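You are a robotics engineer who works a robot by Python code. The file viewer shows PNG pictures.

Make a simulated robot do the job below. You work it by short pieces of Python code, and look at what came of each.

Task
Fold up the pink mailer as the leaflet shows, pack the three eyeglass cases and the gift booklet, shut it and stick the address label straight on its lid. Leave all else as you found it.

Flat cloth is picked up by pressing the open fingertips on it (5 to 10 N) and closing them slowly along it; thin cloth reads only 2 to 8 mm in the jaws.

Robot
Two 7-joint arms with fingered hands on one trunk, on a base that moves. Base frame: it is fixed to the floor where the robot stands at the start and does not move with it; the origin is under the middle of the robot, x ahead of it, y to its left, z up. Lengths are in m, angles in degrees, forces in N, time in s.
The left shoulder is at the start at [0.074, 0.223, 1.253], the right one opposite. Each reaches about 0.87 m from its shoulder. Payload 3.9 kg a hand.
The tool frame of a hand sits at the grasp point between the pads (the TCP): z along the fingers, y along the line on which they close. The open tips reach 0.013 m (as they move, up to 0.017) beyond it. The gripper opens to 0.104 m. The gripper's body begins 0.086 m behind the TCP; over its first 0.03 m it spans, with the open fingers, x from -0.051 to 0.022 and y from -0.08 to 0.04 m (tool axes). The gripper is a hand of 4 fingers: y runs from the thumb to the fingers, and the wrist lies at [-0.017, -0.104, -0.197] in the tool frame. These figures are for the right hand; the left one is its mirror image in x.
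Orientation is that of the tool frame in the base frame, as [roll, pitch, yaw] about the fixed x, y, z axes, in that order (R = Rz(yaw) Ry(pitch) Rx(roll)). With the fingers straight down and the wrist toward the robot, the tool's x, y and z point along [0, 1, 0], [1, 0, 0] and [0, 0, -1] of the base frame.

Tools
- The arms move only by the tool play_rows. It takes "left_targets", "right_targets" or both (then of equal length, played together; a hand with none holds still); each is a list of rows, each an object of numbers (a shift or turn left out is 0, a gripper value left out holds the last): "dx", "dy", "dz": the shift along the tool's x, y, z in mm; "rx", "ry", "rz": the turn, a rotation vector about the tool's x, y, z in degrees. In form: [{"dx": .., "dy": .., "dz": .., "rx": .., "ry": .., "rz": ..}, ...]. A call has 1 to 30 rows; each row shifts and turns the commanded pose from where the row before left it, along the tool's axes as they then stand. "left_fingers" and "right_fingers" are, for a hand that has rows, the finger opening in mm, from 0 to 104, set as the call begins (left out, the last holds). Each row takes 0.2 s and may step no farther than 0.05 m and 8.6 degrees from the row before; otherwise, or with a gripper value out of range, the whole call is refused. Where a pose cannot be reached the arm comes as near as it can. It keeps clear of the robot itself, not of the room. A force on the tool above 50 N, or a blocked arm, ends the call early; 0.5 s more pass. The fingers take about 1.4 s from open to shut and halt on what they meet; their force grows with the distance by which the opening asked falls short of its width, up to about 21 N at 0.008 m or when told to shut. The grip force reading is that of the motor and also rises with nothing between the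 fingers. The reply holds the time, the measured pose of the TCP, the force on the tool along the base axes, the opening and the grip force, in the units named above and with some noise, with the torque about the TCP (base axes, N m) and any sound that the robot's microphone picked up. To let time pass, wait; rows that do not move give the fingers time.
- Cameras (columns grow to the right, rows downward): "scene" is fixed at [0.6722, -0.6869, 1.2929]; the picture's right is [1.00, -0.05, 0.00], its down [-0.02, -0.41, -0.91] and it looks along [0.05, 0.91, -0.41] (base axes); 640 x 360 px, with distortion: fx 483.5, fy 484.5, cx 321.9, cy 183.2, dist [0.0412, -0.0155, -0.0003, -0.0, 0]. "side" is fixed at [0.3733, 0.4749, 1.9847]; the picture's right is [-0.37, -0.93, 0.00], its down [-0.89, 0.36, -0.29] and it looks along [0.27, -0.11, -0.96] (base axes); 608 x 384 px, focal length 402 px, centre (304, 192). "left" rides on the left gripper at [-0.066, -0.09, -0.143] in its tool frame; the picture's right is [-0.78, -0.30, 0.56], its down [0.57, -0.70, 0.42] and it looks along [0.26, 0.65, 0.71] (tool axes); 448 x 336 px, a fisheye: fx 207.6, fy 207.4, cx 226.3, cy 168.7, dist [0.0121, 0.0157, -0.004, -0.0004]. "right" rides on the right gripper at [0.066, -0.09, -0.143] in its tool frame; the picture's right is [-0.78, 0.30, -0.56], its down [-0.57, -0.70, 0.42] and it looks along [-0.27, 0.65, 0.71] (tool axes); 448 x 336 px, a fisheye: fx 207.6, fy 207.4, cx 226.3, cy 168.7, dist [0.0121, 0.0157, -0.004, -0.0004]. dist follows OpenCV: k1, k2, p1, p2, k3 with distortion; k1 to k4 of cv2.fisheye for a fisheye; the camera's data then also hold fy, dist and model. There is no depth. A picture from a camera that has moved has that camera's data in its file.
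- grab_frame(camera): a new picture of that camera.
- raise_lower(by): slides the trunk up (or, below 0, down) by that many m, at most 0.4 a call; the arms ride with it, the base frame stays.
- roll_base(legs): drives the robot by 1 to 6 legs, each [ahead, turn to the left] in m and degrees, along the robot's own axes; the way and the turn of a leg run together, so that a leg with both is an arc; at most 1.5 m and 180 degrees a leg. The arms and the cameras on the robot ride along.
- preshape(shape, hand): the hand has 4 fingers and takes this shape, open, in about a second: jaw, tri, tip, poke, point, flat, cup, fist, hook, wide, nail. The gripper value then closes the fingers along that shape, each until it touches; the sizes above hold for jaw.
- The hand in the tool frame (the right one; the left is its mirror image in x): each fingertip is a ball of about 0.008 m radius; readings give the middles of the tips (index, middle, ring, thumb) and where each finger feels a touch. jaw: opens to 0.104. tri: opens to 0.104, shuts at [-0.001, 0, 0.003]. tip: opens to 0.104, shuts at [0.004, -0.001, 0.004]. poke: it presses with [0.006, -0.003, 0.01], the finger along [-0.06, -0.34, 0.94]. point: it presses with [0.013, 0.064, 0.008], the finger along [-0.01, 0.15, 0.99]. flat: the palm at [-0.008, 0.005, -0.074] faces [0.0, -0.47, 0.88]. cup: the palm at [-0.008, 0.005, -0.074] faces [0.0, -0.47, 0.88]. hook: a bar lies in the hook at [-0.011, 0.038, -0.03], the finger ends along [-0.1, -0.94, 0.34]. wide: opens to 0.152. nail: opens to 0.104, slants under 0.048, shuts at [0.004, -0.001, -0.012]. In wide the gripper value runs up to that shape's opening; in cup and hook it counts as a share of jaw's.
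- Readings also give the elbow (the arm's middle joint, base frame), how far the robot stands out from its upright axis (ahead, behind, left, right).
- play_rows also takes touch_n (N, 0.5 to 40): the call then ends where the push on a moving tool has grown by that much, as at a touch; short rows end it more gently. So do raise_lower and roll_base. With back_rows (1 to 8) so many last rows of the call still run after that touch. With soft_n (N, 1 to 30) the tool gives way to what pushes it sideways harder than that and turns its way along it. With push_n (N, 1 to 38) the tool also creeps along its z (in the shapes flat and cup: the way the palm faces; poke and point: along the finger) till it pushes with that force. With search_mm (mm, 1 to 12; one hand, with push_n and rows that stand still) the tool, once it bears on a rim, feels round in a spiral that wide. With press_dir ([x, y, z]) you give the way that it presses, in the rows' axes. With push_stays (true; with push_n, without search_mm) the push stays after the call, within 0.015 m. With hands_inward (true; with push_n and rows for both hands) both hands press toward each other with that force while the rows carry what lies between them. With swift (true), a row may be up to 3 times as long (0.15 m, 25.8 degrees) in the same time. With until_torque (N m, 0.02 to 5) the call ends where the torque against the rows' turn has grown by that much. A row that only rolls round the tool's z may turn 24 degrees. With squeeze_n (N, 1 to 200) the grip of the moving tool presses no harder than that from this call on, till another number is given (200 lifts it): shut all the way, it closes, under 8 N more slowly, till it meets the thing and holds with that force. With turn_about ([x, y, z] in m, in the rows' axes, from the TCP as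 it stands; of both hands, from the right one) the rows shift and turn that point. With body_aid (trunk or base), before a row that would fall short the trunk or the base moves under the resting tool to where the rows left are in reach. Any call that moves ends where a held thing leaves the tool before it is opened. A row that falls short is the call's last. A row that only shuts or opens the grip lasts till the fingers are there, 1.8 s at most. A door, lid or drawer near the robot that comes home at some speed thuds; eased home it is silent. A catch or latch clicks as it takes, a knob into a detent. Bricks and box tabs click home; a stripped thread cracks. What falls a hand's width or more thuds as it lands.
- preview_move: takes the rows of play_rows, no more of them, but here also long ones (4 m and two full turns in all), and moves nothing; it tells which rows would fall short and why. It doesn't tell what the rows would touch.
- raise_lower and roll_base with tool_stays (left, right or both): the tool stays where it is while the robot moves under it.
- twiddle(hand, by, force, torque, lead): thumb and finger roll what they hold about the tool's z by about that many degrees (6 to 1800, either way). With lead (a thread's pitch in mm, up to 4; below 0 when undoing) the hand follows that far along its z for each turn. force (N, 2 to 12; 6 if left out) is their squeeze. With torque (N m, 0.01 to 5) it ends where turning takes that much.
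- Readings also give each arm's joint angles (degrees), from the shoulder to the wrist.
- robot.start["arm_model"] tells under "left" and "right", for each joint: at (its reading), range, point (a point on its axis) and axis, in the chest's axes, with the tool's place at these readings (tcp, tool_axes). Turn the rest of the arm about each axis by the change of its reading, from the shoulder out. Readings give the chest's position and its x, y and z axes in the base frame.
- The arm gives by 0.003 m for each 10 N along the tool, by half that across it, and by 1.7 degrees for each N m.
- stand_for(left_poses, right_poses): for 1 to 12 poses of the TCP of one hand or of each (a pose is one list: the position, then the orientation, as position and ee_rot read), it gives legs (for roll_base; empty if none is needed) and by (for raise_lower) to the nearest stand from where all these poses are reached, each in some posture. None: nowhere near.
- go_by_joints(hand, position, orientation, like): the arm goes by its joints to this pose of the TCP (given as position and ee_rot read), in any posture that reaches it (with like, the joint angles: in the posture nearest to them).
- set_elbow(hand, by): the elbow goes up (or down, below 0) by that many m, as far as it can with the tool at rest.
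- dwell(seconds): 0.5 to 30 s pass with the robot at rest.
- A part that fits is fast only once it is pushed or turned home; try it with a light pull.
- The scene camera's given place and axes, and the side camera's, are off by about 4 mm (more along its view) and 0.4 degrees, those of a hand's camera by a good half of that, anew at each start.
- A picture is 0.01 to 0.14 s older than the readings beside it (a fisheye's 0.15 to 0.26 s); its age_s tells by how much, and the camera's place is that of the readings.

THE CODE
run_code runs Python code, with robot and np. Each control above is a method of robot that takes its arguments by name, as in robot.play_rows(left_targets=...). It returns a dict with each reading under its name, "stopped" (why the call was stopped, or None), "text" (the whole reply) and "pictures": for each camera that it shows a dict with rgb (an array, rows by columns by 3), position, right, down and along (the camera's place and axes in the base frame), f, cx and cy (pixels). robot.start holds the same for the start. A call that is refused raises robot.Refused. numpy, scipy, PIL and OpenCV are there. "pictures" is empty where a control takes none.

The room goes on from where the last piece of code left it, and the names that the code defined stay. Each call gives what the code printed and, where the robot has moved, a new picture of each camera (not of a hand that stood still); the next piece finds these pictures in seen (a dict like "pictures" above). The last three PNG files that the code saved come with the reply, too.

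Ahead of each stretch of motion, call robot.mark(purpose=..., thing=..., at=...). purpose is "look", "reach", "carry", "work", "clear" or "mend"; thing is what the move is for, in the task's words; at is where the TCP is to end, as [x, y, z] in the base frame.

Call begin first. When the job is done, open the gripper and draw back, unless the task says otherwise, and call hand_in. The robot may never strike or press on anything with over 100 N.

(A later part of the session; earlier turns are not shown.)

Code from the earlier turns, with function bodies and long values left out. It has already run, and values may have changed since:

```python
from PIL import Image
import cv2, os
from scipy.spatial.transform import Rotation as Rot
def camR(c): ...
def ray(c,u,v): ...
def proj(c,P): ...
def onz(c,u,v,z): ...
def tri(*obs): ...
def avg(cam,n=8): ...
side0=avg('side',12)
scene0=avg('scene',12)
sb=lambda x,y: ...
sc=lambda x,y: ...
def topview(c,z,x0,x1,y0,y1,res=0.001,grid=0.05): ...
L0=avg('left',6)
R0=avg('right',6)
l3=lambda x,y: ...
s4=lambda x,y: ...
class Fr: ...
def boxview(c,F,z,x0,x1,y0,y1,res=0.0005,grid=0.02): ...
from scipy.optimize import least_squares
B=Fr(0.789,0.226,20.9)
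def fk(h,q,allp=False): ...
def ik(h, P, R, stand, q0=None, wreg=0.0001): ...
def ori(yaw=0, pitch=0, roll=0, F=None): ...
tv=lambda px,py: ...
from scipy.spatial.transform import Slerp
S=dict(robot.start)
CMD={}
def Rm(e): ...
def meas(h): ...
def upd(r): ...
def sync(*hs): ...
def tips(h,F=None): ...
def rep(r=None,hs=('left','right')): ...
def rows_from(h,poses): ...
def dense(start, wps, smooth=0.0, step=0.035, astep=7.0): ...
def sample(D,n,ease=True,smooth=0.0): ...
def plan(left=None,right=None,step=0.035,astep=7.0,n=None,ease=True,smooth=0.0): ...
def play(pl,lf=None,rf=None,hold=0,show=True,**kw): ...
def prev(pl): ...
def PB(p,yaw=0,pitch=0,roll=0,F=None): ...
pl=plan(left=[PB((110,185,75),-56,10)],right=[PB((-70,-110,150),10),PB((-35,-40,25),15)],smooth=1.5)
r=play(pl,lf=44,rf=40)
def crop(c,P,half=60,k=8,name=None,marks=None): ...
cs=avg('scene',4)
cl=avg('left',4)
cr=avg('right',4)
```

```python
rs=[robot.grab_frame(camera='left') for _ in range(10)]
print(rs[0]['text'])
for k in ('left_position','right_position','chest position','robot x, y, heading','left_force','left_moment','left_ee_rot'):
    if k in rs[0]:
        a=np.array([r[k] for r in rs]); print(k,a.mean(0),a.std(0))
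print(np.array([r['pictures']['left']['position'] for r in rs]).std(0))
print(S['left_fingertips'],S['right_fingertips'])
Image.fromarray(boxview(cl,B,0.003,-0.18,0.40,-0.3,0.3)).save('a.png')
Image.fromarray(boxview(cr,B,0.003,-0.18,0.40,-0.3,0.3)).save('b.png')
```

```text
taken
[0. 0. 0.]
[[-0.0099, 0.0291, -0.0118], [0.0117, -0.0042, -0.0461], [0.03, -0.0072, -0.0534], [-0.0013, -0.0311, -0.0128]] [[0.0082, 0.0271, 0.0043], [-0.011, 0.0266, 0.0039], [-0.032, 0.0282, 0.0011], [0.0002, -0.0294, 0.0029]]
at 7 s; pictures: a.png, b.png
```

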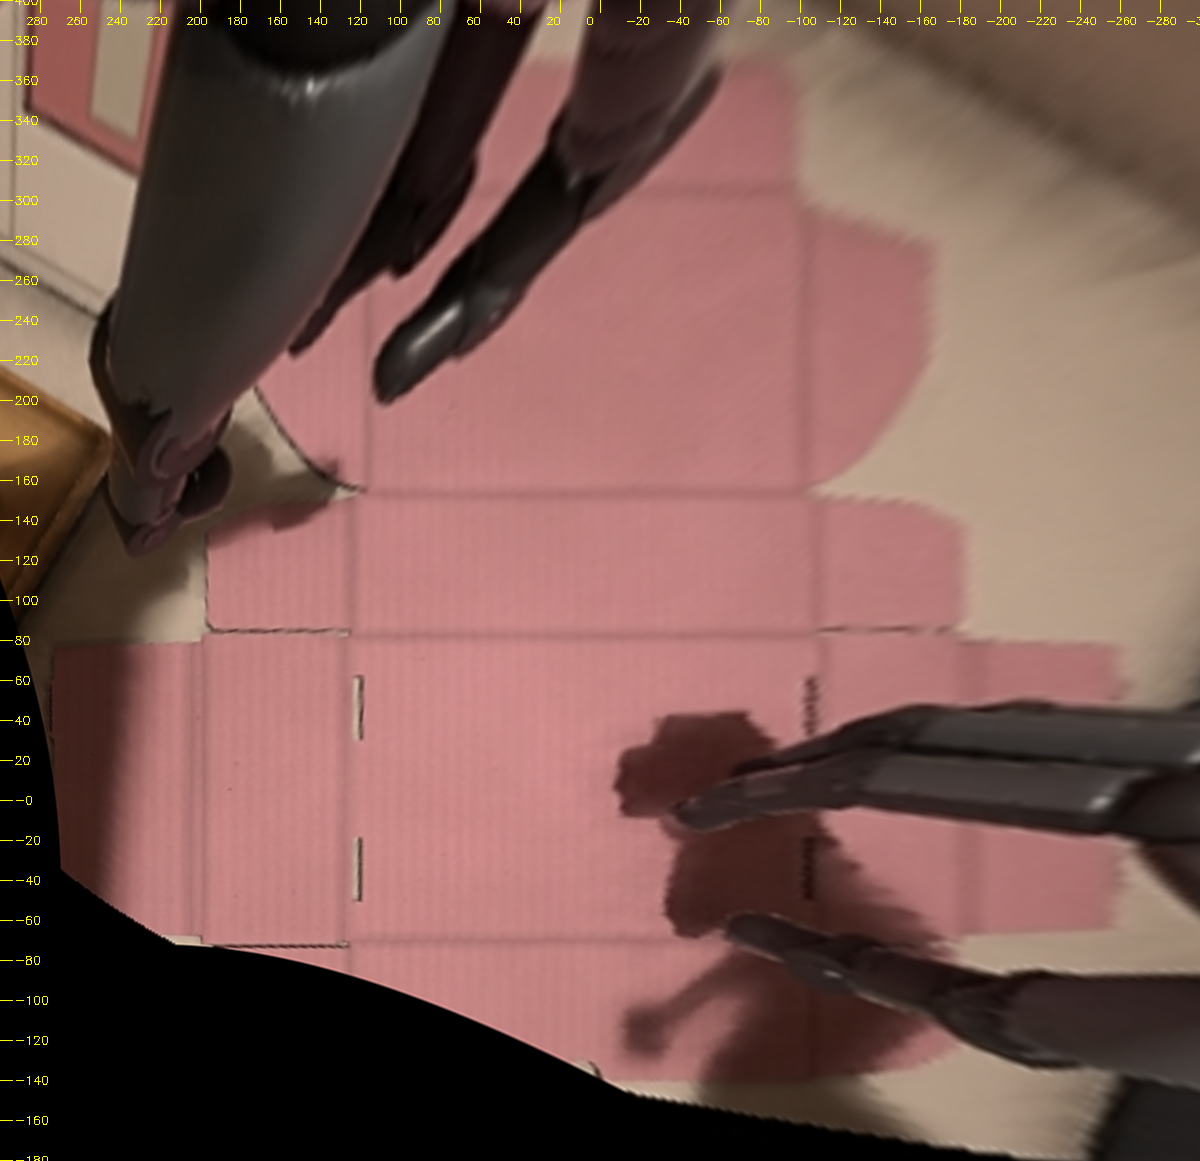

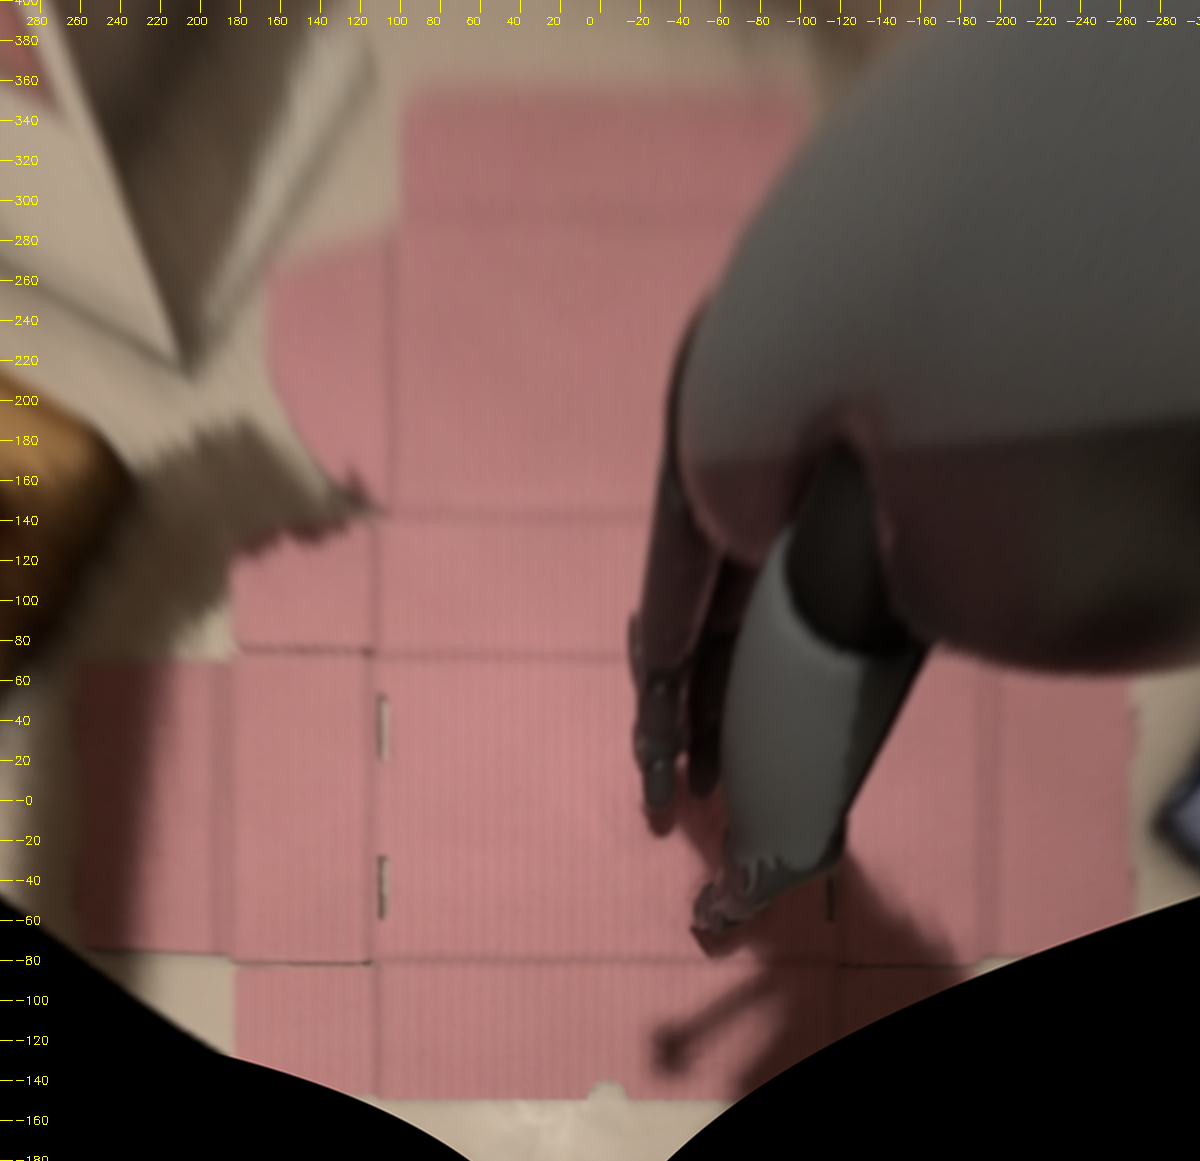

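```python
views=[('side',side0),('scene',scene0),('left',L0),('right',R0),('left',cl),('right',cr)]
robot.mark(purpose='reach',thing='pink mailer',at=B.w((-0.035,-0.04,0.004)).tolist())
pl=plan(right=[PB((-35,-40,-4),15)],step=0.004,ease=False)
r=play(pl,touch_n=3)
print(r['text'])
```

```text
t 8.6 stopped: stopped in row 7 (right hand): the force on the tool changed by as much as was asked; the commanded pose now lies on the row's line, as far along as the tool got
  | right_touch: [-, -, -, [0.0037, -0.0328, 0.0124]]
  | right joints allow a turn about the tool's z of: [50.0, -90.0]
  | stopped in row 7 (right hand): the force on the tool changed by as much as was asked; the commanded pose now lies on the row's line, as far along as the tool got
right B pos [-36.  -41.3   7.9] err [0. 0. 0.] F(B) [0.2 0.9 0. ] w 0.0406 gf 0.1 q [37, 11, -62, 80, 12, -58, 45] elb [ 0.53 -0.2   1.03]
    tips [[-11.6, -24.9, 3.7], [-6.2, -44.0, 4.1], [-0.6, -65.0, 6.7], [-64.5, -48.6, 5.0]]
t: 8.6
left_position: [0.8238, 0.4374, 0.8827]
left_ee_rot: [170.0, 0.1, 55.0]
left_force: [0.6, 0.3, 0.2]
left_moment: [-0.03, 0.0, -0.02]
left_grip_width: 0.0434
left_gripper_force: 0.1
left_shape: nail
left_fingertips: [[-0.0099, 0.0291, -0.0118], [0.0117, -0.0042, -0.0461], [0.03, -0.0072, -0.0534], [-0.0013, -0.0311, -0.0128]]
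left_joint angles: [24.3, 30.9, 7.2, 74.0, 63.0, -72.0, -51.5]
left_elbow: [0.4006, 0.3783, 1.0435]
right_position: [0.7701, 0.1746, 0.8159]
right_ee_rot: [-180.0, -0.1, 125.7]
right_force: [-0.1, 0.9, 0.0]
right_moment: [-0.02, 0.03, 0.04]
right_grip_width: 0.0406
right_gripper_force: 0.1
right_shape: jaw
right_fingertips: [[0.0096, 0.0278, 0.0042], [-0.0102, 0.0281, 0.0038], [-0.032, 0.0282, 0.0011], [0.0002, -0.0294, 0.0029]]
right_touch: [-, -, -, [0.0037, -0.0328, 0.0124]]
right_joint angles: [36.9, 11.3, -62.2, 80.1, 12.1, -58.3, 45.3]
right_elbow: [0.5266, -0.2014, 1.0309]
right joints allow a turn about the tool's z of: [50.0, -90.0]
trunk travel left (down, up): [-0.705, 0.235]
robot x, y, heading: [0.2277, -0.0082, 7.5]
stands out: [0.695, 0.243, 0.524, 0.304]
chest position: [0.2329, -0.0076, 1.2542]
chest axes: [[0.9913, 0.1318, -0.0001], [-0.1318, 0.9913, -0.0002], [0.0, 0.0002, 1.0]]
stopped in row 7 (right hand): the force on the tool changed by as much as was asked; the commanded pose now lies on the row's line, as far along as the tool got
at 9 s; pictures: scene, right, side
```

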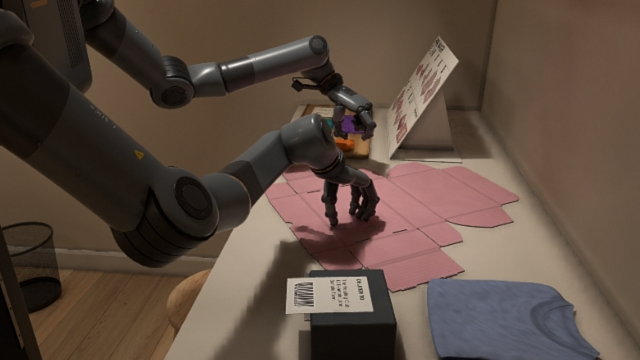

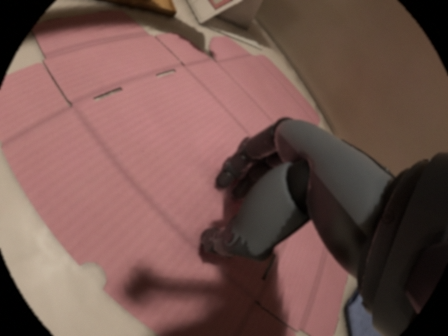

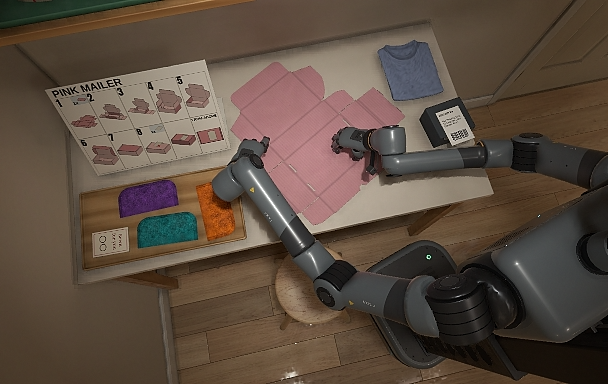

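```python
views.append(('right',avg('right',4)))
B.o[2]=0.8005
P,R=CMD['right']; R=ori(15,0,0,B)
tgt=P+B.R@np.array([-0.080,0.010,0])
robot.mark(purpose='carry',thing='pink mailer',at=tgt.tolist())
pl=plan(right=[(tgt,R)],step=0.012)
pl['right']=[(P,R)]*3+pl['right']
r=play(pl,push_n=8,push_stays=True,hold=1)
```

```text
t 11.5 stopped: None
  | right_still pressing with: 8
  | right_touch: [[0.0132, 0.0202, 0.0115], -, -, [0.0042, -0.0254, 0.0119]]
  | right joints allow a turn about the tool's z of: [50.0, -140.0]
right B pos [-116.  -32.   14.] err [0. 0. 0.] F(B) [-3.2 -0.6  8.9] w 0.0362 gf 3.6 q [27, 16, -65, 96, 3, -65, 49] elb [ 0.48 -0.24  1.01]
    tips [[-98.5, -18.2, 10.7], [-89.0, -36.5, 10.9], [-80.5, -55.7, 13.0], [-137.9, -37.6, 11.8]]
at 12 s; pictures: scene, right, side
```

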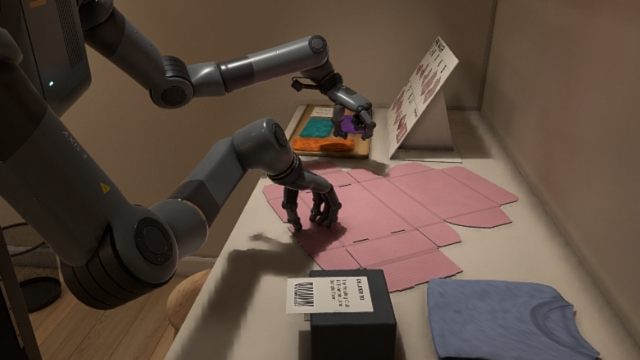

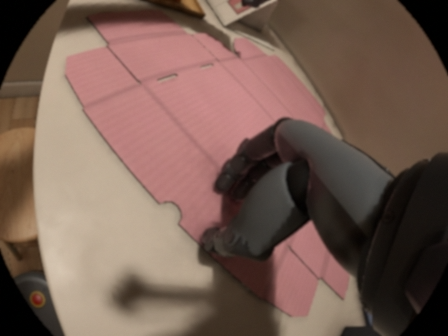

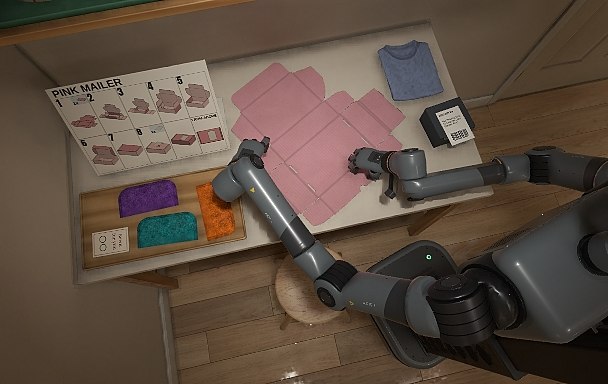

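```python
from scipy.ndimage import map_coordinates, gaussian_filter1d
TH=0.003
dims=dict(xf=0.079,xl=0.152,xt=0.305,ys=0.123,ye=0.119,yd=0.112,ysp=0.199)
def crease_pts(d):
    out=[]
    for x in (-d['xf'],d['xf'],d['xl'],d['xt']):
        for y in np.linspace(-0.09,0.09,7): out.append(((x,y),0))
    for s in (-1,1):
        for x in (-0.125,-0.1,0.1,0.125): out.append(((x,s*d['ye']),1))
        for x in (-0.008,0.008): out.append(((x,s*d['ys']),1))
        for x in (0.18,0.21,0.24,0.27): out.append(((x,s*d['yd']),1))
    return out
def detect(c,F,d,W=0.012):
    g=c['rgb'].astype(float); res=[]
    ts=np.arange(-W,W+1e-6,0.0004)
    for i,((x,y),ax) in enumerate(crease_pts(d)):
        T,U=np.meshgrid(ts,np.linspace(-0.008,0.008,9))
        Pp=np.stack([x+(T if ax==0 else U).ravel(),y+(U if ax==0 else T).ravel(),np.full(T.size,TH)],1)
        uv=proj(c,F.w(Pp))
        if uv.min()<1 or uv[:,0].max()>g.shape[1]-2 or uv[:,1].max()>g.shape[0]-2: continue
        col=np.stack([map_coordinates(g[...,k],[uv[:,1],uv[:,0]],order=1) for k in range(3)],1)
        if (col[:,0]/np.maximum(col[:,1],1)).min()<1.25 or col[:,0].min()<115: continue
        pr=col.sum(1).reshape(T.shape).mean(0); pr=gaussian_filter1d(pr,2); base=np.polyval(np.polyfit(ts,pr,1),ts); e=pr-base
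        k=np.argmin(e)
        if e[k]>-4 or k<4 or k>len(ts)-5: continue
        w=np.clip(-(e-e[k]*0.4),0,None)*(abs(ts-ts[k])<0.005); t=(w*ts).sum()/w.sum()
        p=(x+t,y,TH) if ax==0 else (x,y+t,TH)
        res.append((i,ax,*proj(c,F.w(p))[0]))
    return res
def corr(c,x):
    c=dict(c); R=camR(c); c['position']=c['position']+R.T@x[:3]
    R2=Rot.from_rotvec(x[3:6]).as_matrix()@R; c['right'],c['down'],c['along']=R2; return c
CAL={k:np.zeros(6) for k in ('side','scene','left','right')}
keys=list(dims); Bf=Fr(0.789,0.226,20.9,0.8005)
pv=np.zeros((len(views),3))
for it in range(3):
    obs=[]
    for j,(n,c) in enumerate(views):
        cc_=corr(c,CAL[n]); cc_['position']=cc_['position']+pv[j]
        obs.append(detect(cc_,Bf,dims,0.016 if it==0 else 0.009))
    def f(x):
        F=Fr(x[0],x[1],x[2],0.8005); d=dict(zip(keys,x[3:10])); cp=crease_pts(d); r=[]
        cal={k:x[10+6*i:16+6*i] for i,k in enumerate(CAL)}; p_=x[34:].reshape(-1,3)
        for j,((n,c),ob) in enumerate(zip(views,obs)):
            c2=corr(c,cal[n]); c2['position']=c2['position']+p_[j]
            for i,ax,u,v in ob: r.append((F.b(onz(c2,u,v,0.8035))[ax]-cp[i][0][ax])/0.001)
        for k in cal:
            s=1 if k in('side','scene') else 0.55
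            r+=list(cal[k][:3]/(0.004*s))+list(cal[k][3:]/(np.radians(0.3)*s))
        r+=list(p_.ravel()/0.001)+[(x[3+i]-dims[k])/0.01 for i,k in enumerate(keys)]
        return np.array(r)
    x0=np.r_[Bf.o[:2],Bf.yaw,[dims[k] for k in keys],np.concatenate(list(CAL.values())),pv.ravel()]
    s=least_squares(f,x0,loss='soft_l1',x_scale=np.r_[.001,.001,.1,np.full(len(x0)-3,.001)],max_nfev=15)
    x=s.x; Bf=Fr(x[0],x[1],x[2],0.8005); dims=dict(zip(keys,x[3:10])); CAL={k:x[10+6*i:16+6*i] for i,k in enumerate(CAL)}; pv=x[34:].reshape(-1,3)
    print([len(o) for o in obs],np.median(abs(s.fun)),x[:3],{k:round(v*1000,1) for k,v in dims.items()})
for k in CAL: print(k,CAL[k][:3]*1000,np.degrees(CAL[k][3:]))
print(pv*1000)
def cam(n,k=4): return corr(avg(n,k),CAL[n])
def fitpose(cams,F):
    for it in range(2):
        obs=[detect(c,F,dims,0.016 if it==0 else 0.008) for c in cams]; cp=crease_pts(dims)
        W=[[(i,ax,onz(c,u,v,0.8035)) for i,ax,u,v in ob] for c,ob in zip(cams,obs)]
        g=lambda x:np.array([(Fr(*x,0.8005).b(p)[ax]-cp[i][0][ax])*1000 for w in W for i,ax,p in w])
        s=least_squares(g,[*F.o[:2],F.yaw],loss='soft_l1',x_scale=[.001,.001,.1]); F=Fr(*s.x,0.8005)
    print('fit',s.x,len(s.fun),np.median(abs(s.fun))); return F
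cs=[cam(n) for n in ('side','scene','left','right')]
B=fitpose(cs,Bf); print(Bf.b(B.o))
for c in cs: fitpose([c],B)
Image.fromarray(boxview(cs[0],B,TH,-0.18,0.40,-0.3,0.3)).save('a.png')
```

```text
[48, 31, 33, 35, 31, 24, 23] 0.20658883099915204 [ 0.7935  0.226  20.9882] {'xf': np.float64(78.8), 'xl': np.float64(151.3), 'xt': np.float64(305.5), 'ys': np.float64(122.8), 'ye': np.float64(119.6), 'yd': np.float64(111.7), 'ysp': np.float64(199.0)}
[48, 48, 39, 31, 33, 23, 23] 0.1564462385428289 [ 0.7938  0.2261 20.9799] {'xf': np.float64(78.9), 'xl': np.float64(151.5), 'xt': np.float64(305.7), 'ys': np.float64(123.0), 'ye': np.float64(119.7), 'yd': np.float64(111.7), 'ysp': np.float64(199.0)}
[48, 48, 39, 32, 33, 23, 23] 0.14857898985840695 [ 0.7938  0.226  20.9807] {'xf': np.float64(78.9), 'xl': np.float64(151.5), 'xt': np.float64(305.8), 'ys': np.float64(123.1), 'ye': np.float64(119.8), 'yd': np.float64(111.7), 'ysp': np.float64(199.0)}
side [-0.8662  0.5398 -1.3064] [-0.038   0.0731  0.0323]
scene [0.7833 0.22   0.8994] [ 0.4364 -0.456  -0.047 ]
left [ 1.5591 -2.0504  0.8036] [ 0.2331 -0.1351  0.1089]
right [0.964  0.2188 1.1177] [0.0652 0.0512 0.0512]
[[-0.0309  0.0695  0.0648]
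 [ 0.0503  0.0418 -0.0353]
 [ 0.3159  0.3926  0.1687]
 [-0.4026 -0.1677  0.1338]
 [-0.4518 -0.7005 -0.3118]
 [ 0.82    2.703   0.026 ]
 [-0.1719 -0.9156 -0.2251]]
fit [ 0.7908  0.2255 20.8581] 132 0.271611426349766
[-0.003   0.0006  0.    ]
fit [ 0.7906  0.2254 20.8291] 41 0.14313553233408216
fit [ 0.7905  0.2255 20.8434] 39 0.12160590936852178
fit [ 0.7909  0.2273 20.8039] 33 0.1111554533521214
fit [ 0.7903  0.2242 20.734 ] 22 0.22781718624993036
at 12 s; pictures: a.png
```

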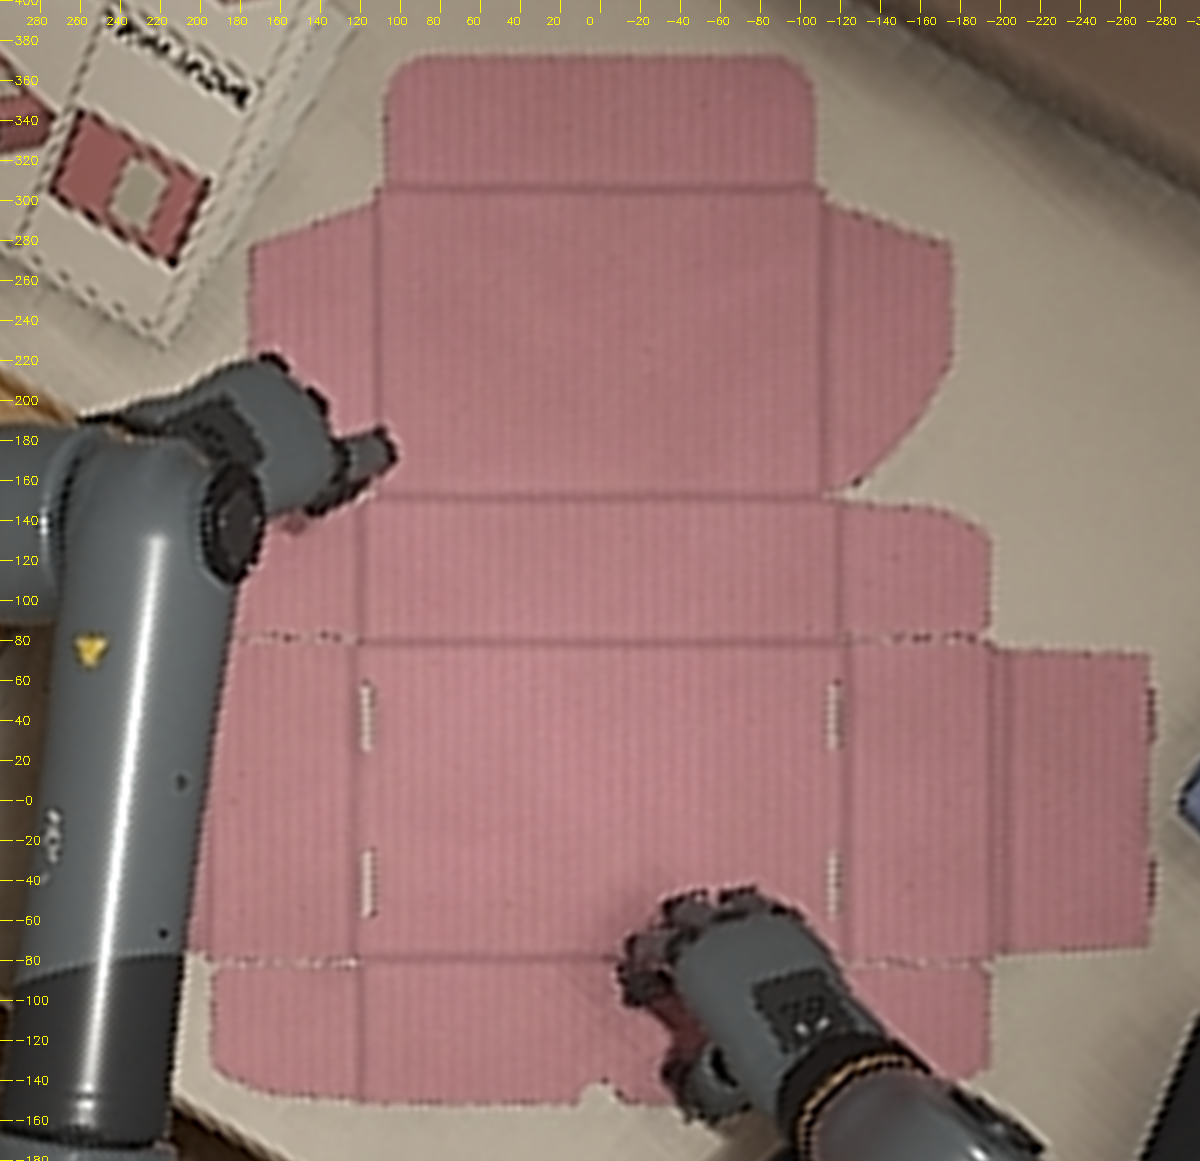

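```python
def stand(z=None): 
    c=S['chest position']; return (c[0],c[1],S['robot x, y, heading'][2],z or c[2])
def chk(h,p,y,pt=0,rl=0,z=None,F=None,R=None):
    q,e,ea,pts=ik(h,(F or B).w(np.array(p)/1000),ori(y,pt,rl,F or B) if R is None else R,stand(z),np.array(S[h+'_joint angles'])); print(h,p,y,pt,rl,q.round(),round(e*1000,1),round(ea,1),'elb',pts[3].round(2))
for z in (1.254,1.18):
    print(z)
    chk('left',(210,138,0),-53,7,z=z); chk('left',(225,130,10),-53,25,z=z)
    chk('left',(-130,70,0),0,7,z=z); chk('left',(0,70,60),0,7,z=z)
    chk('right',(0,-80,10),90,0,z=z);chk('right',(0,-80,10),75,0,z=z);chk('right',(0,-90,10),80,20,z=z); chk('right',(0,-50,130),90,0,z=z); chk('right',(20,-250,0),90,7,z=z); chk('right',(110,-170,60),150,0,z=z)
```

```text
1.254
left (210, 138, 0) -53 7 0 [ 55.  30. -30.  21.  91. -44. -67.] 22.1 5.5 elb [0.52 0.34 1.14]
left (225, 130, 10) -53 25 0 [ 51.  28.  -2.  21.  90. -46. -87.] 26.6 6.5 elb [0.51 0.35 1.13]
left (-130, 70, 0) 0 7 0 [-28. -21. -14. 114. -31. -47.  12.] 0.0 0.0 elb [0.2 0.1 1. ]
left (0, 70, 60) 0 7 0 [  1.  -8.  -5. 103. -21. -63.  19.] 0.0 0.0 elb [0.31 0.18 0.97]
right (0, -80, 10) 90 0 0 [ 66.  -3. -46.  21.  87. -67. -83.] 1.4 0.4 elb [ 0.58 -0.09  1.15]
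right (0, -80, 10) 75 0 0 [ 51.   3. -39.  49.  65. -64. -58.] 0.0 0.0 elb [ 0.56 -0.15  1.08]
right (0, -90, 10) 80 20 0 [ 51.   0. -18.  35.  77. -69. -87.] 0.1 0.0 elb [ 0.57 -0.14  1.09]
right (0, -50, 130) 90 0 0 [ 59.   2. -33.  55.  68. -82. -60.] 0.0 0.0 elb [ 0.59 -0.13  1.12]
right (20, -250, 0) 90 7 0 [  62.   12.  -37.   21.   91.  -74. -101.] 18.0 5.5 elb [ 0.61 -0.17  1.14]
right (110, -170, 60) 150 0 0 [  77.    2.  -61.   21.   91.  -82. -135.] 74.9 23.4 elb [ 0.6  -0.1   1.19]
1.18
left (210, 138, 0) -53 7 0 [ 61.  33. -30.  21.  90. -53. -63.] 6.4 1.8 elb [0.53 0.35 1.1 ]
left (225, 130, 10) -53 25 0 [ 56.  31.  -4.  21.  90. -53. -81.] 8.4 2.3 elb [0.52 0.36 1.08]
left (-130, 70, 0) 0 7 0 [-25.  -9. -21. 125. -30. -63.  20.] 0.0 0.0 elb [0.19 0.15 0.91]
left (0, 70, 60) 0 7 0 [  6.  -1.  -9. 112. -17. -77.  22.] 0.0 0.0 elb [0.33 0.22 0.9 ]
right (0, -80, 10) 90 0 0 [ 57.   3. -33.  50.  69. -79. -67.] 0.0 0.0 elb [ 0.58 -0.14  1.04]
right (0, -80, 10) 75 0 0 [ 50.   8. -38.  64.  65. -71. -47.] 0.0 0.0 elb [ 0.57 -0.17  1.01]
right (0, -90, 10) 80 20 0 [ 45.   6. -21.  59.  76. -74. -70.] 0.0 0.0 elb [ 0.56 -0.18  0.99]
right (0, -50, 130) 90 0 0 [ 62.   4. -30.  62.  70. -88. -54.] 0.0 0.0 elb [ 0.6  -0.14  1.07]
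right (20, -250, 0) 90 7 0 [ 68.  13. -33.  21.  90. -82. -96.] 5.3 1.7 elb [ 0.62 -0.17  1.1 ]
right (110, -170, 60) 150 0 0 [  82.    4.  -57.   21.   91.  -90. -133.] 66.8 21.3 elb [ 0.61 -0.1   1.15]
at 12 s; pictures: none, as the robot has not moved
```

```python
THUMB={'left':np.array([-0.0013,-0.0311,-0.0128]),'right':np.array([0.0013,-0.0311,-0.0128])}
def PT(h,p,yaw=0,pitch=0,roll=0,off=None,F=None):
    F=F or B; R=ori(yaw,pitch,roll,F); o=THUMB[h] if off is None else np.array(off)
    return (F.w(np.array(p)/1000.)-R@o,R)
def touches(h):
    t=S.get(h+'_touch'); P,R=meas(h)
    if t is None: return None
    return [None if not isinstance(x,(list,tuple,np.ndarray)) else (B.b(P+R@np.array(x))*1000).round(1).tolist() for x in t]
_upd=upd
def upd(r):
    for h in ('left','right'): S.pop(h+'_touch',None)
    return _upd(r)
_rep=rep
def rep(r=None,hs=('left','right')):
    _rep(r,hs)
    for h in hs:
        if S.get(h+'_touch') is not None: print('    touch(B)',h,touches(h))
print(repr(S.get('right_touch')))
robot.mark(purpose='reach',thing='pink mailer: front wall',at=PT('left',(-168,80,12),-8,7)[0].tolist())
pl=plan(left=[PB((-20,150,75),-35,8),PT('left',(-168,80,30),-8,7)],right=[PB((-105,-35,40),20),PB((0,-70,45),62),PB((15,-75,20),70)],smooth=0.7)
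prev(pl)
r=play(pl)
```

```text
[[0.0132, 0.0202, 0.0115], None, None, [0.0042, -0.0254, 0.0119]]
10 rows; every row is in reach
left fingertips at the last pose, as now bent (base frame): [[0.664, 0.244, 0.837], [0.623, 0.257, 0.866], [0.615, 0.274, 0.874], [0.604, 0.24, 0.83]]
right fingertips at the last pose, as now bent (base frame): [[0.822, 0.182, 0.814], [0.842, 0.186, 0.814], [0.863, 0.189, 0.816], [0.832, 0.139, 0.815]]
t 12.5 stopped: stopped in row 3 (right hand): the held thing left the tool; the commanded pose is now the measured one
  | left joints allow a turn about the tool's z of: [60.0, -190.0]
  | right joints allow a turn about the tool's z of: [50.0, -140.0]
  | stopped in row 3 (right hand): the held thing left the tool; the commanded pose is now the measured one
left B pos [ 90.4 179.9  78.1] err [0. 0. 0.] F(B) [0.2 0.2 1.2] w 0.0434 gf 0.0 q [19, 30, 7, 82, 60, -71, -46] elb [0.38 0.38 1.03]
    tips [[98.5, 152.6, 94.6], [93.1, 196.5, 122.8], [105.4, 210.8, 129.3], [69.9, 205.5, 85.6]]
right B pos [-107.6  -32.1   23.1] err [0. 0. 0.] F(B) [ 0.6  0.7 -0.6] w 0.0405 gf 0.0 q [28, 17, -64, 97, 7, -64, 45] elb [ 0.49 -0.24  1.01]
    tips [[-83.8, -15.0, 18.0], [-78.1, -33.8, 19.2], [-70.8, -53.6, 22.0], [-134.1, -41.2, 21.0]]
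at 13 s; pictures: scene, right, left, side
```

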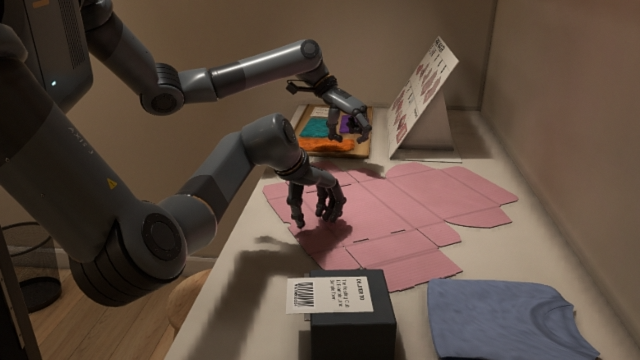

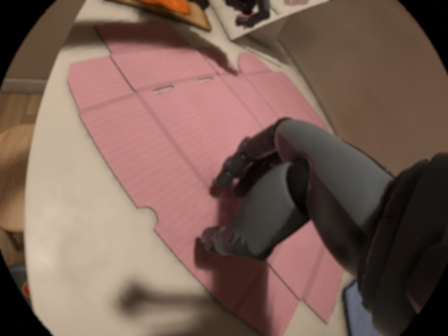

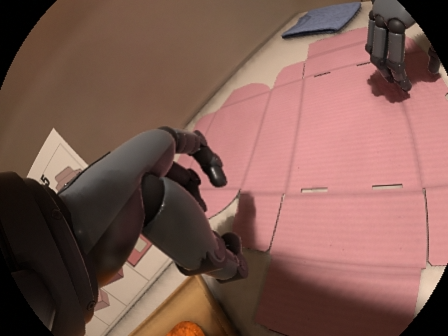

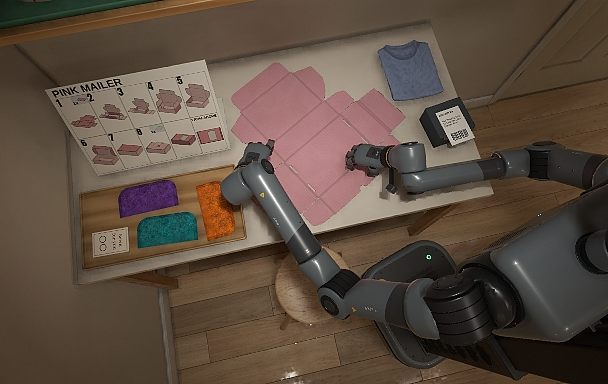

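```python
pl=plan(left=[PB((-20,150,75),-35,8),PT('left',(-168,80,26),-8,7)],right=[PB((-80,-42,40),28),PB((0,-70,42),62),PB((15,-75,20),70)],smooth=0.7)
r=play(pl)
```

```text
t 14.9 stopped: None
  | left joints allow a turn about the tool's z of: [310.0, -20.0]
  | right joints allow a turn about the tool's z of: [120.0, -10.0]
left B pos [-134.    76.8   18.4] err [1.7 0.  1.3] F(B) [-0.1  0.6  0. ] w 0.0434 gf 0.1 q [-25, 10, -24, 121, -20, -54, 30] elb [0.16 0.24 0.98]
    tips [[-108.3, 63.3, 33.9], [-142.6, 89.7, 63.6], [-144.1, 108.3, 70.4], [-166.4, 79.8, 27.0]]
right B pos [ 11.1 -75.8  20.8] err [-3.9 -0.8  0.8] F(B) [0.4 0.3 0.2] w 0.0405 gf 0.1 q [58, 12, -59, 54, 82, -52, -46] elb [ 0.6  -0.17  1.11]
    tips [[12.4, -46.5, 15.9], [30.7, -53.7, 17.1], [50.8, -60.3, 19.9], [1.7, -102.2, 18.5]]
at 15 s; pictures: scene, right, left, side
```

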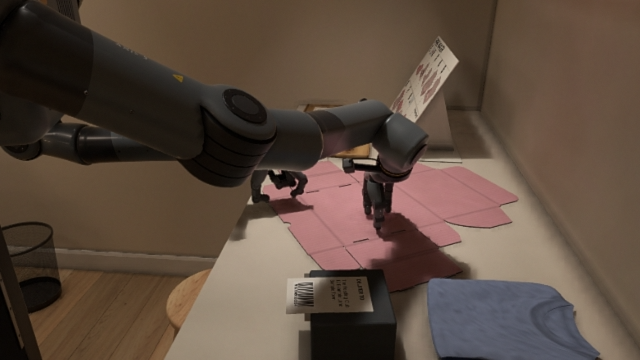

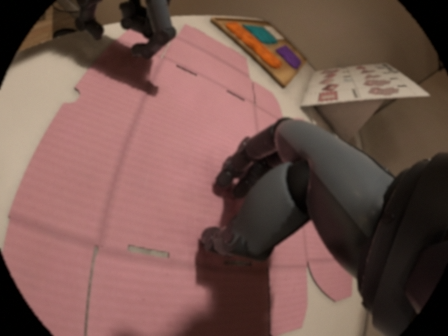

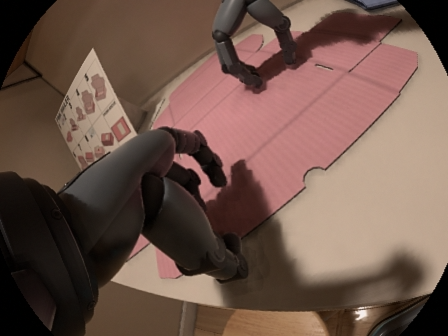

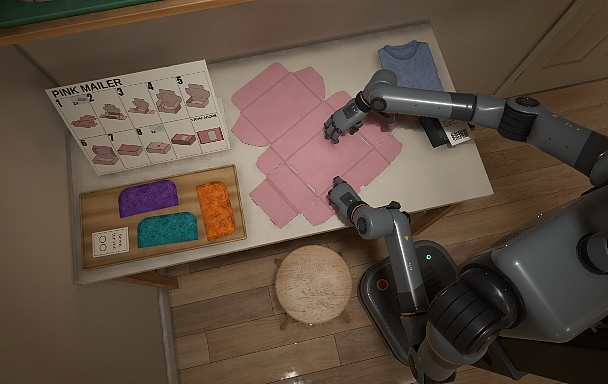

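```python
robot.mark(purpose='work',thing='pink mailer: hold the floor panel',at=B.w((0.012,-0.075,0.014)).tolist())
r=play({'right':[CMD['right']]*4},push_n=8,push_stays=True)
robot.mark(purpose='reach',thing='pink mailer: front wall',at=PT('left',(-168,80,10),-8,7)[0].tolist())
r=play(plan(left=[PT('left',(-168,80,4),-8,7)],step=0.003,ease=False),touch_n=2)
rep(None,('right',))
cs=cam('scene'); cl=cam('left')
crop(cs,tips('left')[3],35,14,'a.png',tips('left')); crop(cl,tips('left')[3],50,10,'b.png',tips('left'));
```

```text
t 15.9 stopped: None
  | left_mean force: [-0.05, 0.06, -0.04]
  | right_mean force: [0.33, -0.52, 3.27]
  | right_still pressing with: 8
  | right_touch: [-, -, -, [0.0039, -0.0332, 0.0132]]
  | right joints allow a turn about the tool's z of: [120.0, -10.0]
right B pos [ 12.5 -75.8  13.7] err [0. 0. 0.] F(B) [ 0.1 -1.5  8.8] w 0.041 gf 0.0 q [58, 11, -59, 52, 82, -52, -47] elb [ 0.59 -0.17  1.11]
    tips [[12.7, -47.8, 8.8], [32.1, -53.7, 9.9], [52.2, -60.3, 12.7], [2.0, -103.3, 10.7]]
    touch(B) right [None, None, None, [-2.6, -105.7, 0.4]]
t 18.1 stopped: stopped in row 8 (left hand): the force on the tool changed by as much as was asked; the commanded pose now lies on the row's line, as far along as the tool got
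  | right_still pressing with: 8
  | right_touch: [-, -, -, [0.0035, -0.0332, 0.0132]]
  | left joints allow a turn about the tool's z of: [310.0, -20.0]
  | stopped in row 8 (left hand): the force on the tool changed by as much as was asked; the commanded pose now lies on the row's line, as far along as the tool got
left B pos [-136.6   76.6   -1.1] err [0. 0. 0.] F(B) [ 0.3  0.7 -0.5] w 0.0434 gf 0.0 q [-25, 13, -25, 118, -21, -52, 35] elb [0.16 0.26 0.98]
    tips [[-110.9, 63.2, 14.4], [-145.2, 89.5, 44.1], [-146.7, 108.2, 50.9], [-169.0, 79.7, 7.5]]
right B pos [ 12.5 -75.3  13.9] err [0.1 0.5 0.2] F(B) [ 1.5 -0.9  7.4] w 0.0409 gf 0.1 q [58, 10, -59, 51, 82, -52, -47] elb [ 0.59 -0.17  1.11]
    tips [[13.6, -46.5, 8.8], [32.2, -53.2, 10.0], [52.2, -59.8, 12.9], [2.1, -102.8, 11.0]]
    touch(B) right [None, None, None, [-2.1, -105.4, 0.7]]
at 18 s; pictures: scene, right, left, side, a.png, b.png
```

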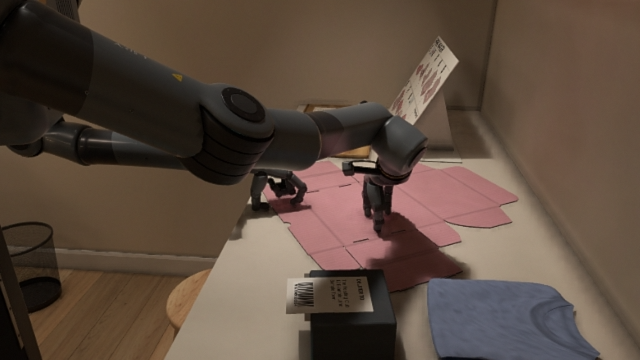

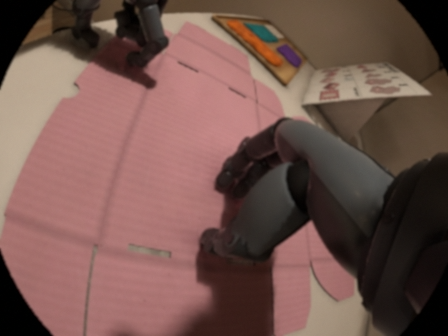

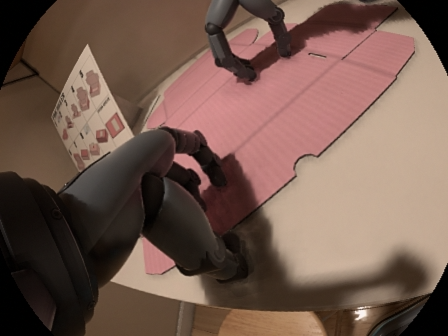

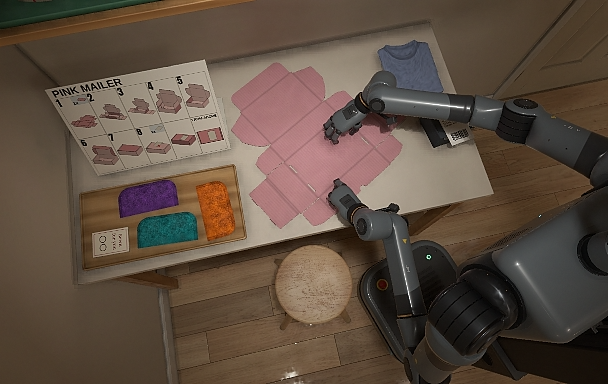

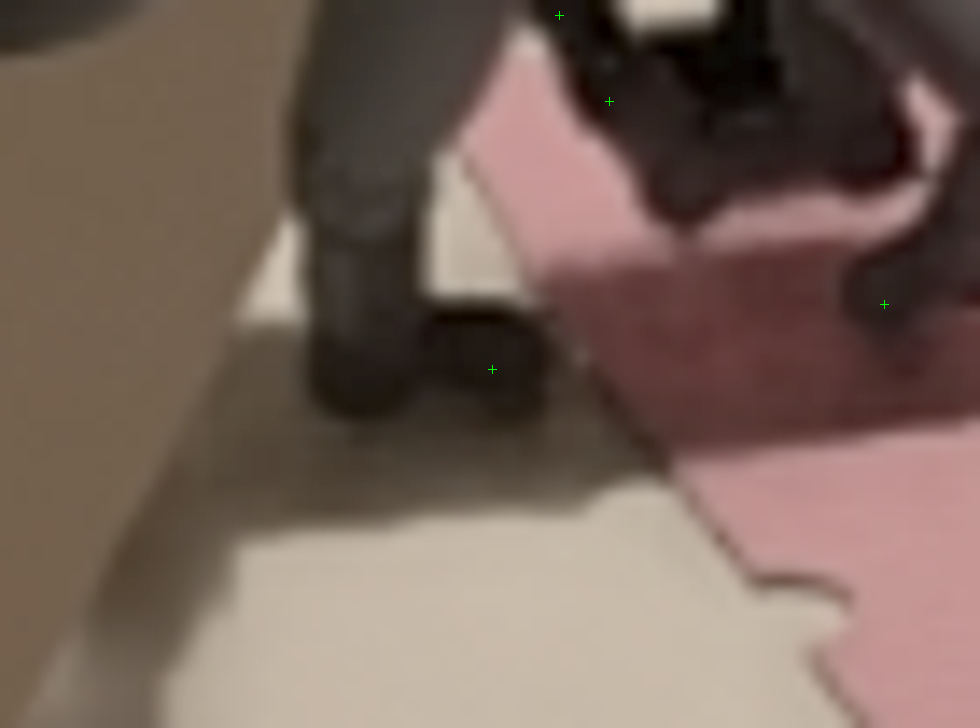

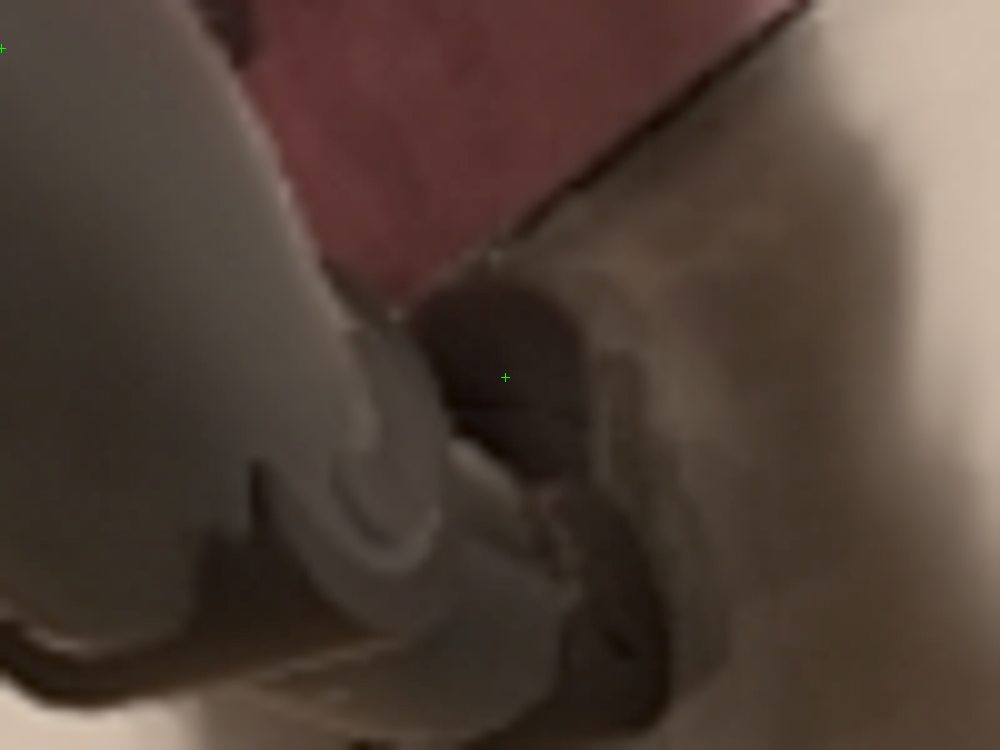

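```python
robot.mark(purpose='work',thing='pink mailer: front wall',at=PT('left',(-157,80,7),-8,7)[0].tolist())
P,R=CMD['left']
def slide(h,d,n,pre=0,**kw):
    P,R=CMD[h]; d=B.R@np.array(d)/1000
    return play({h:[(P,R)]*pre+[(P+d*(i+1)/n,R) for i in range(n)]},**kw)
r=slide('left',(10,0,0),4,pre=2,push_n=2.5,hold=2)
print(S['left_fingertips'],S.get('left_touch'),S['left_moment'])
cs=cam('scene'); cl=cam('left')
crop(cs,tips('left')[3],35,14,'a.png',tips('left')); crop(cl,tips('left')[3],50,10,'b.png',tips('left'));
```

```text
t 20.0 stopped: None
  | left_mean force: [-1.94, -1.11, 1.73]
  | left_touch: [-, -, -, [0.0009, -0.0283, -0.0046]]
  | right_mean force: [0.4, -0.69, 7.95]
  | right_still pressing with: 8
  | right_touch: [-, -, -, [0.004, -0.0321, 0.0129]]
  | left joints allow a turn about the tool's z of: [310.0, -30.0]
left B pos [-126.7   76.1   -0.3] err [0. 0. 0.] F(B) [-2.7  0.3  1. ] w 0.0442 gf 0.0 q [-23, 13, -24, 117, -20, -52, 34] elb [0.17 0.26 0.98]
    tips [[-100.9, 62.6, 15.2], [-135.2, 88.9, 44.9], [-136.7, 107.6, 51.8], [-158.6, 80.2, 9.5]]
    touch(B) left [None, None, None, [-155.0, 80.8, 0.6]]
[[-0.0099, 0.0291, -0.0118], [0.0117, -0.0042, -0.0461], [0.03, -0.0072, -0.0534], [-0.0001, -0.0306, -0.0139]] [None, None, None, [0.0009, -0.0283, -0.0046]] [-0.02, 0.05, 0.02]
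at 20 s; pictures: scene, left, side, a.png, b.png
```

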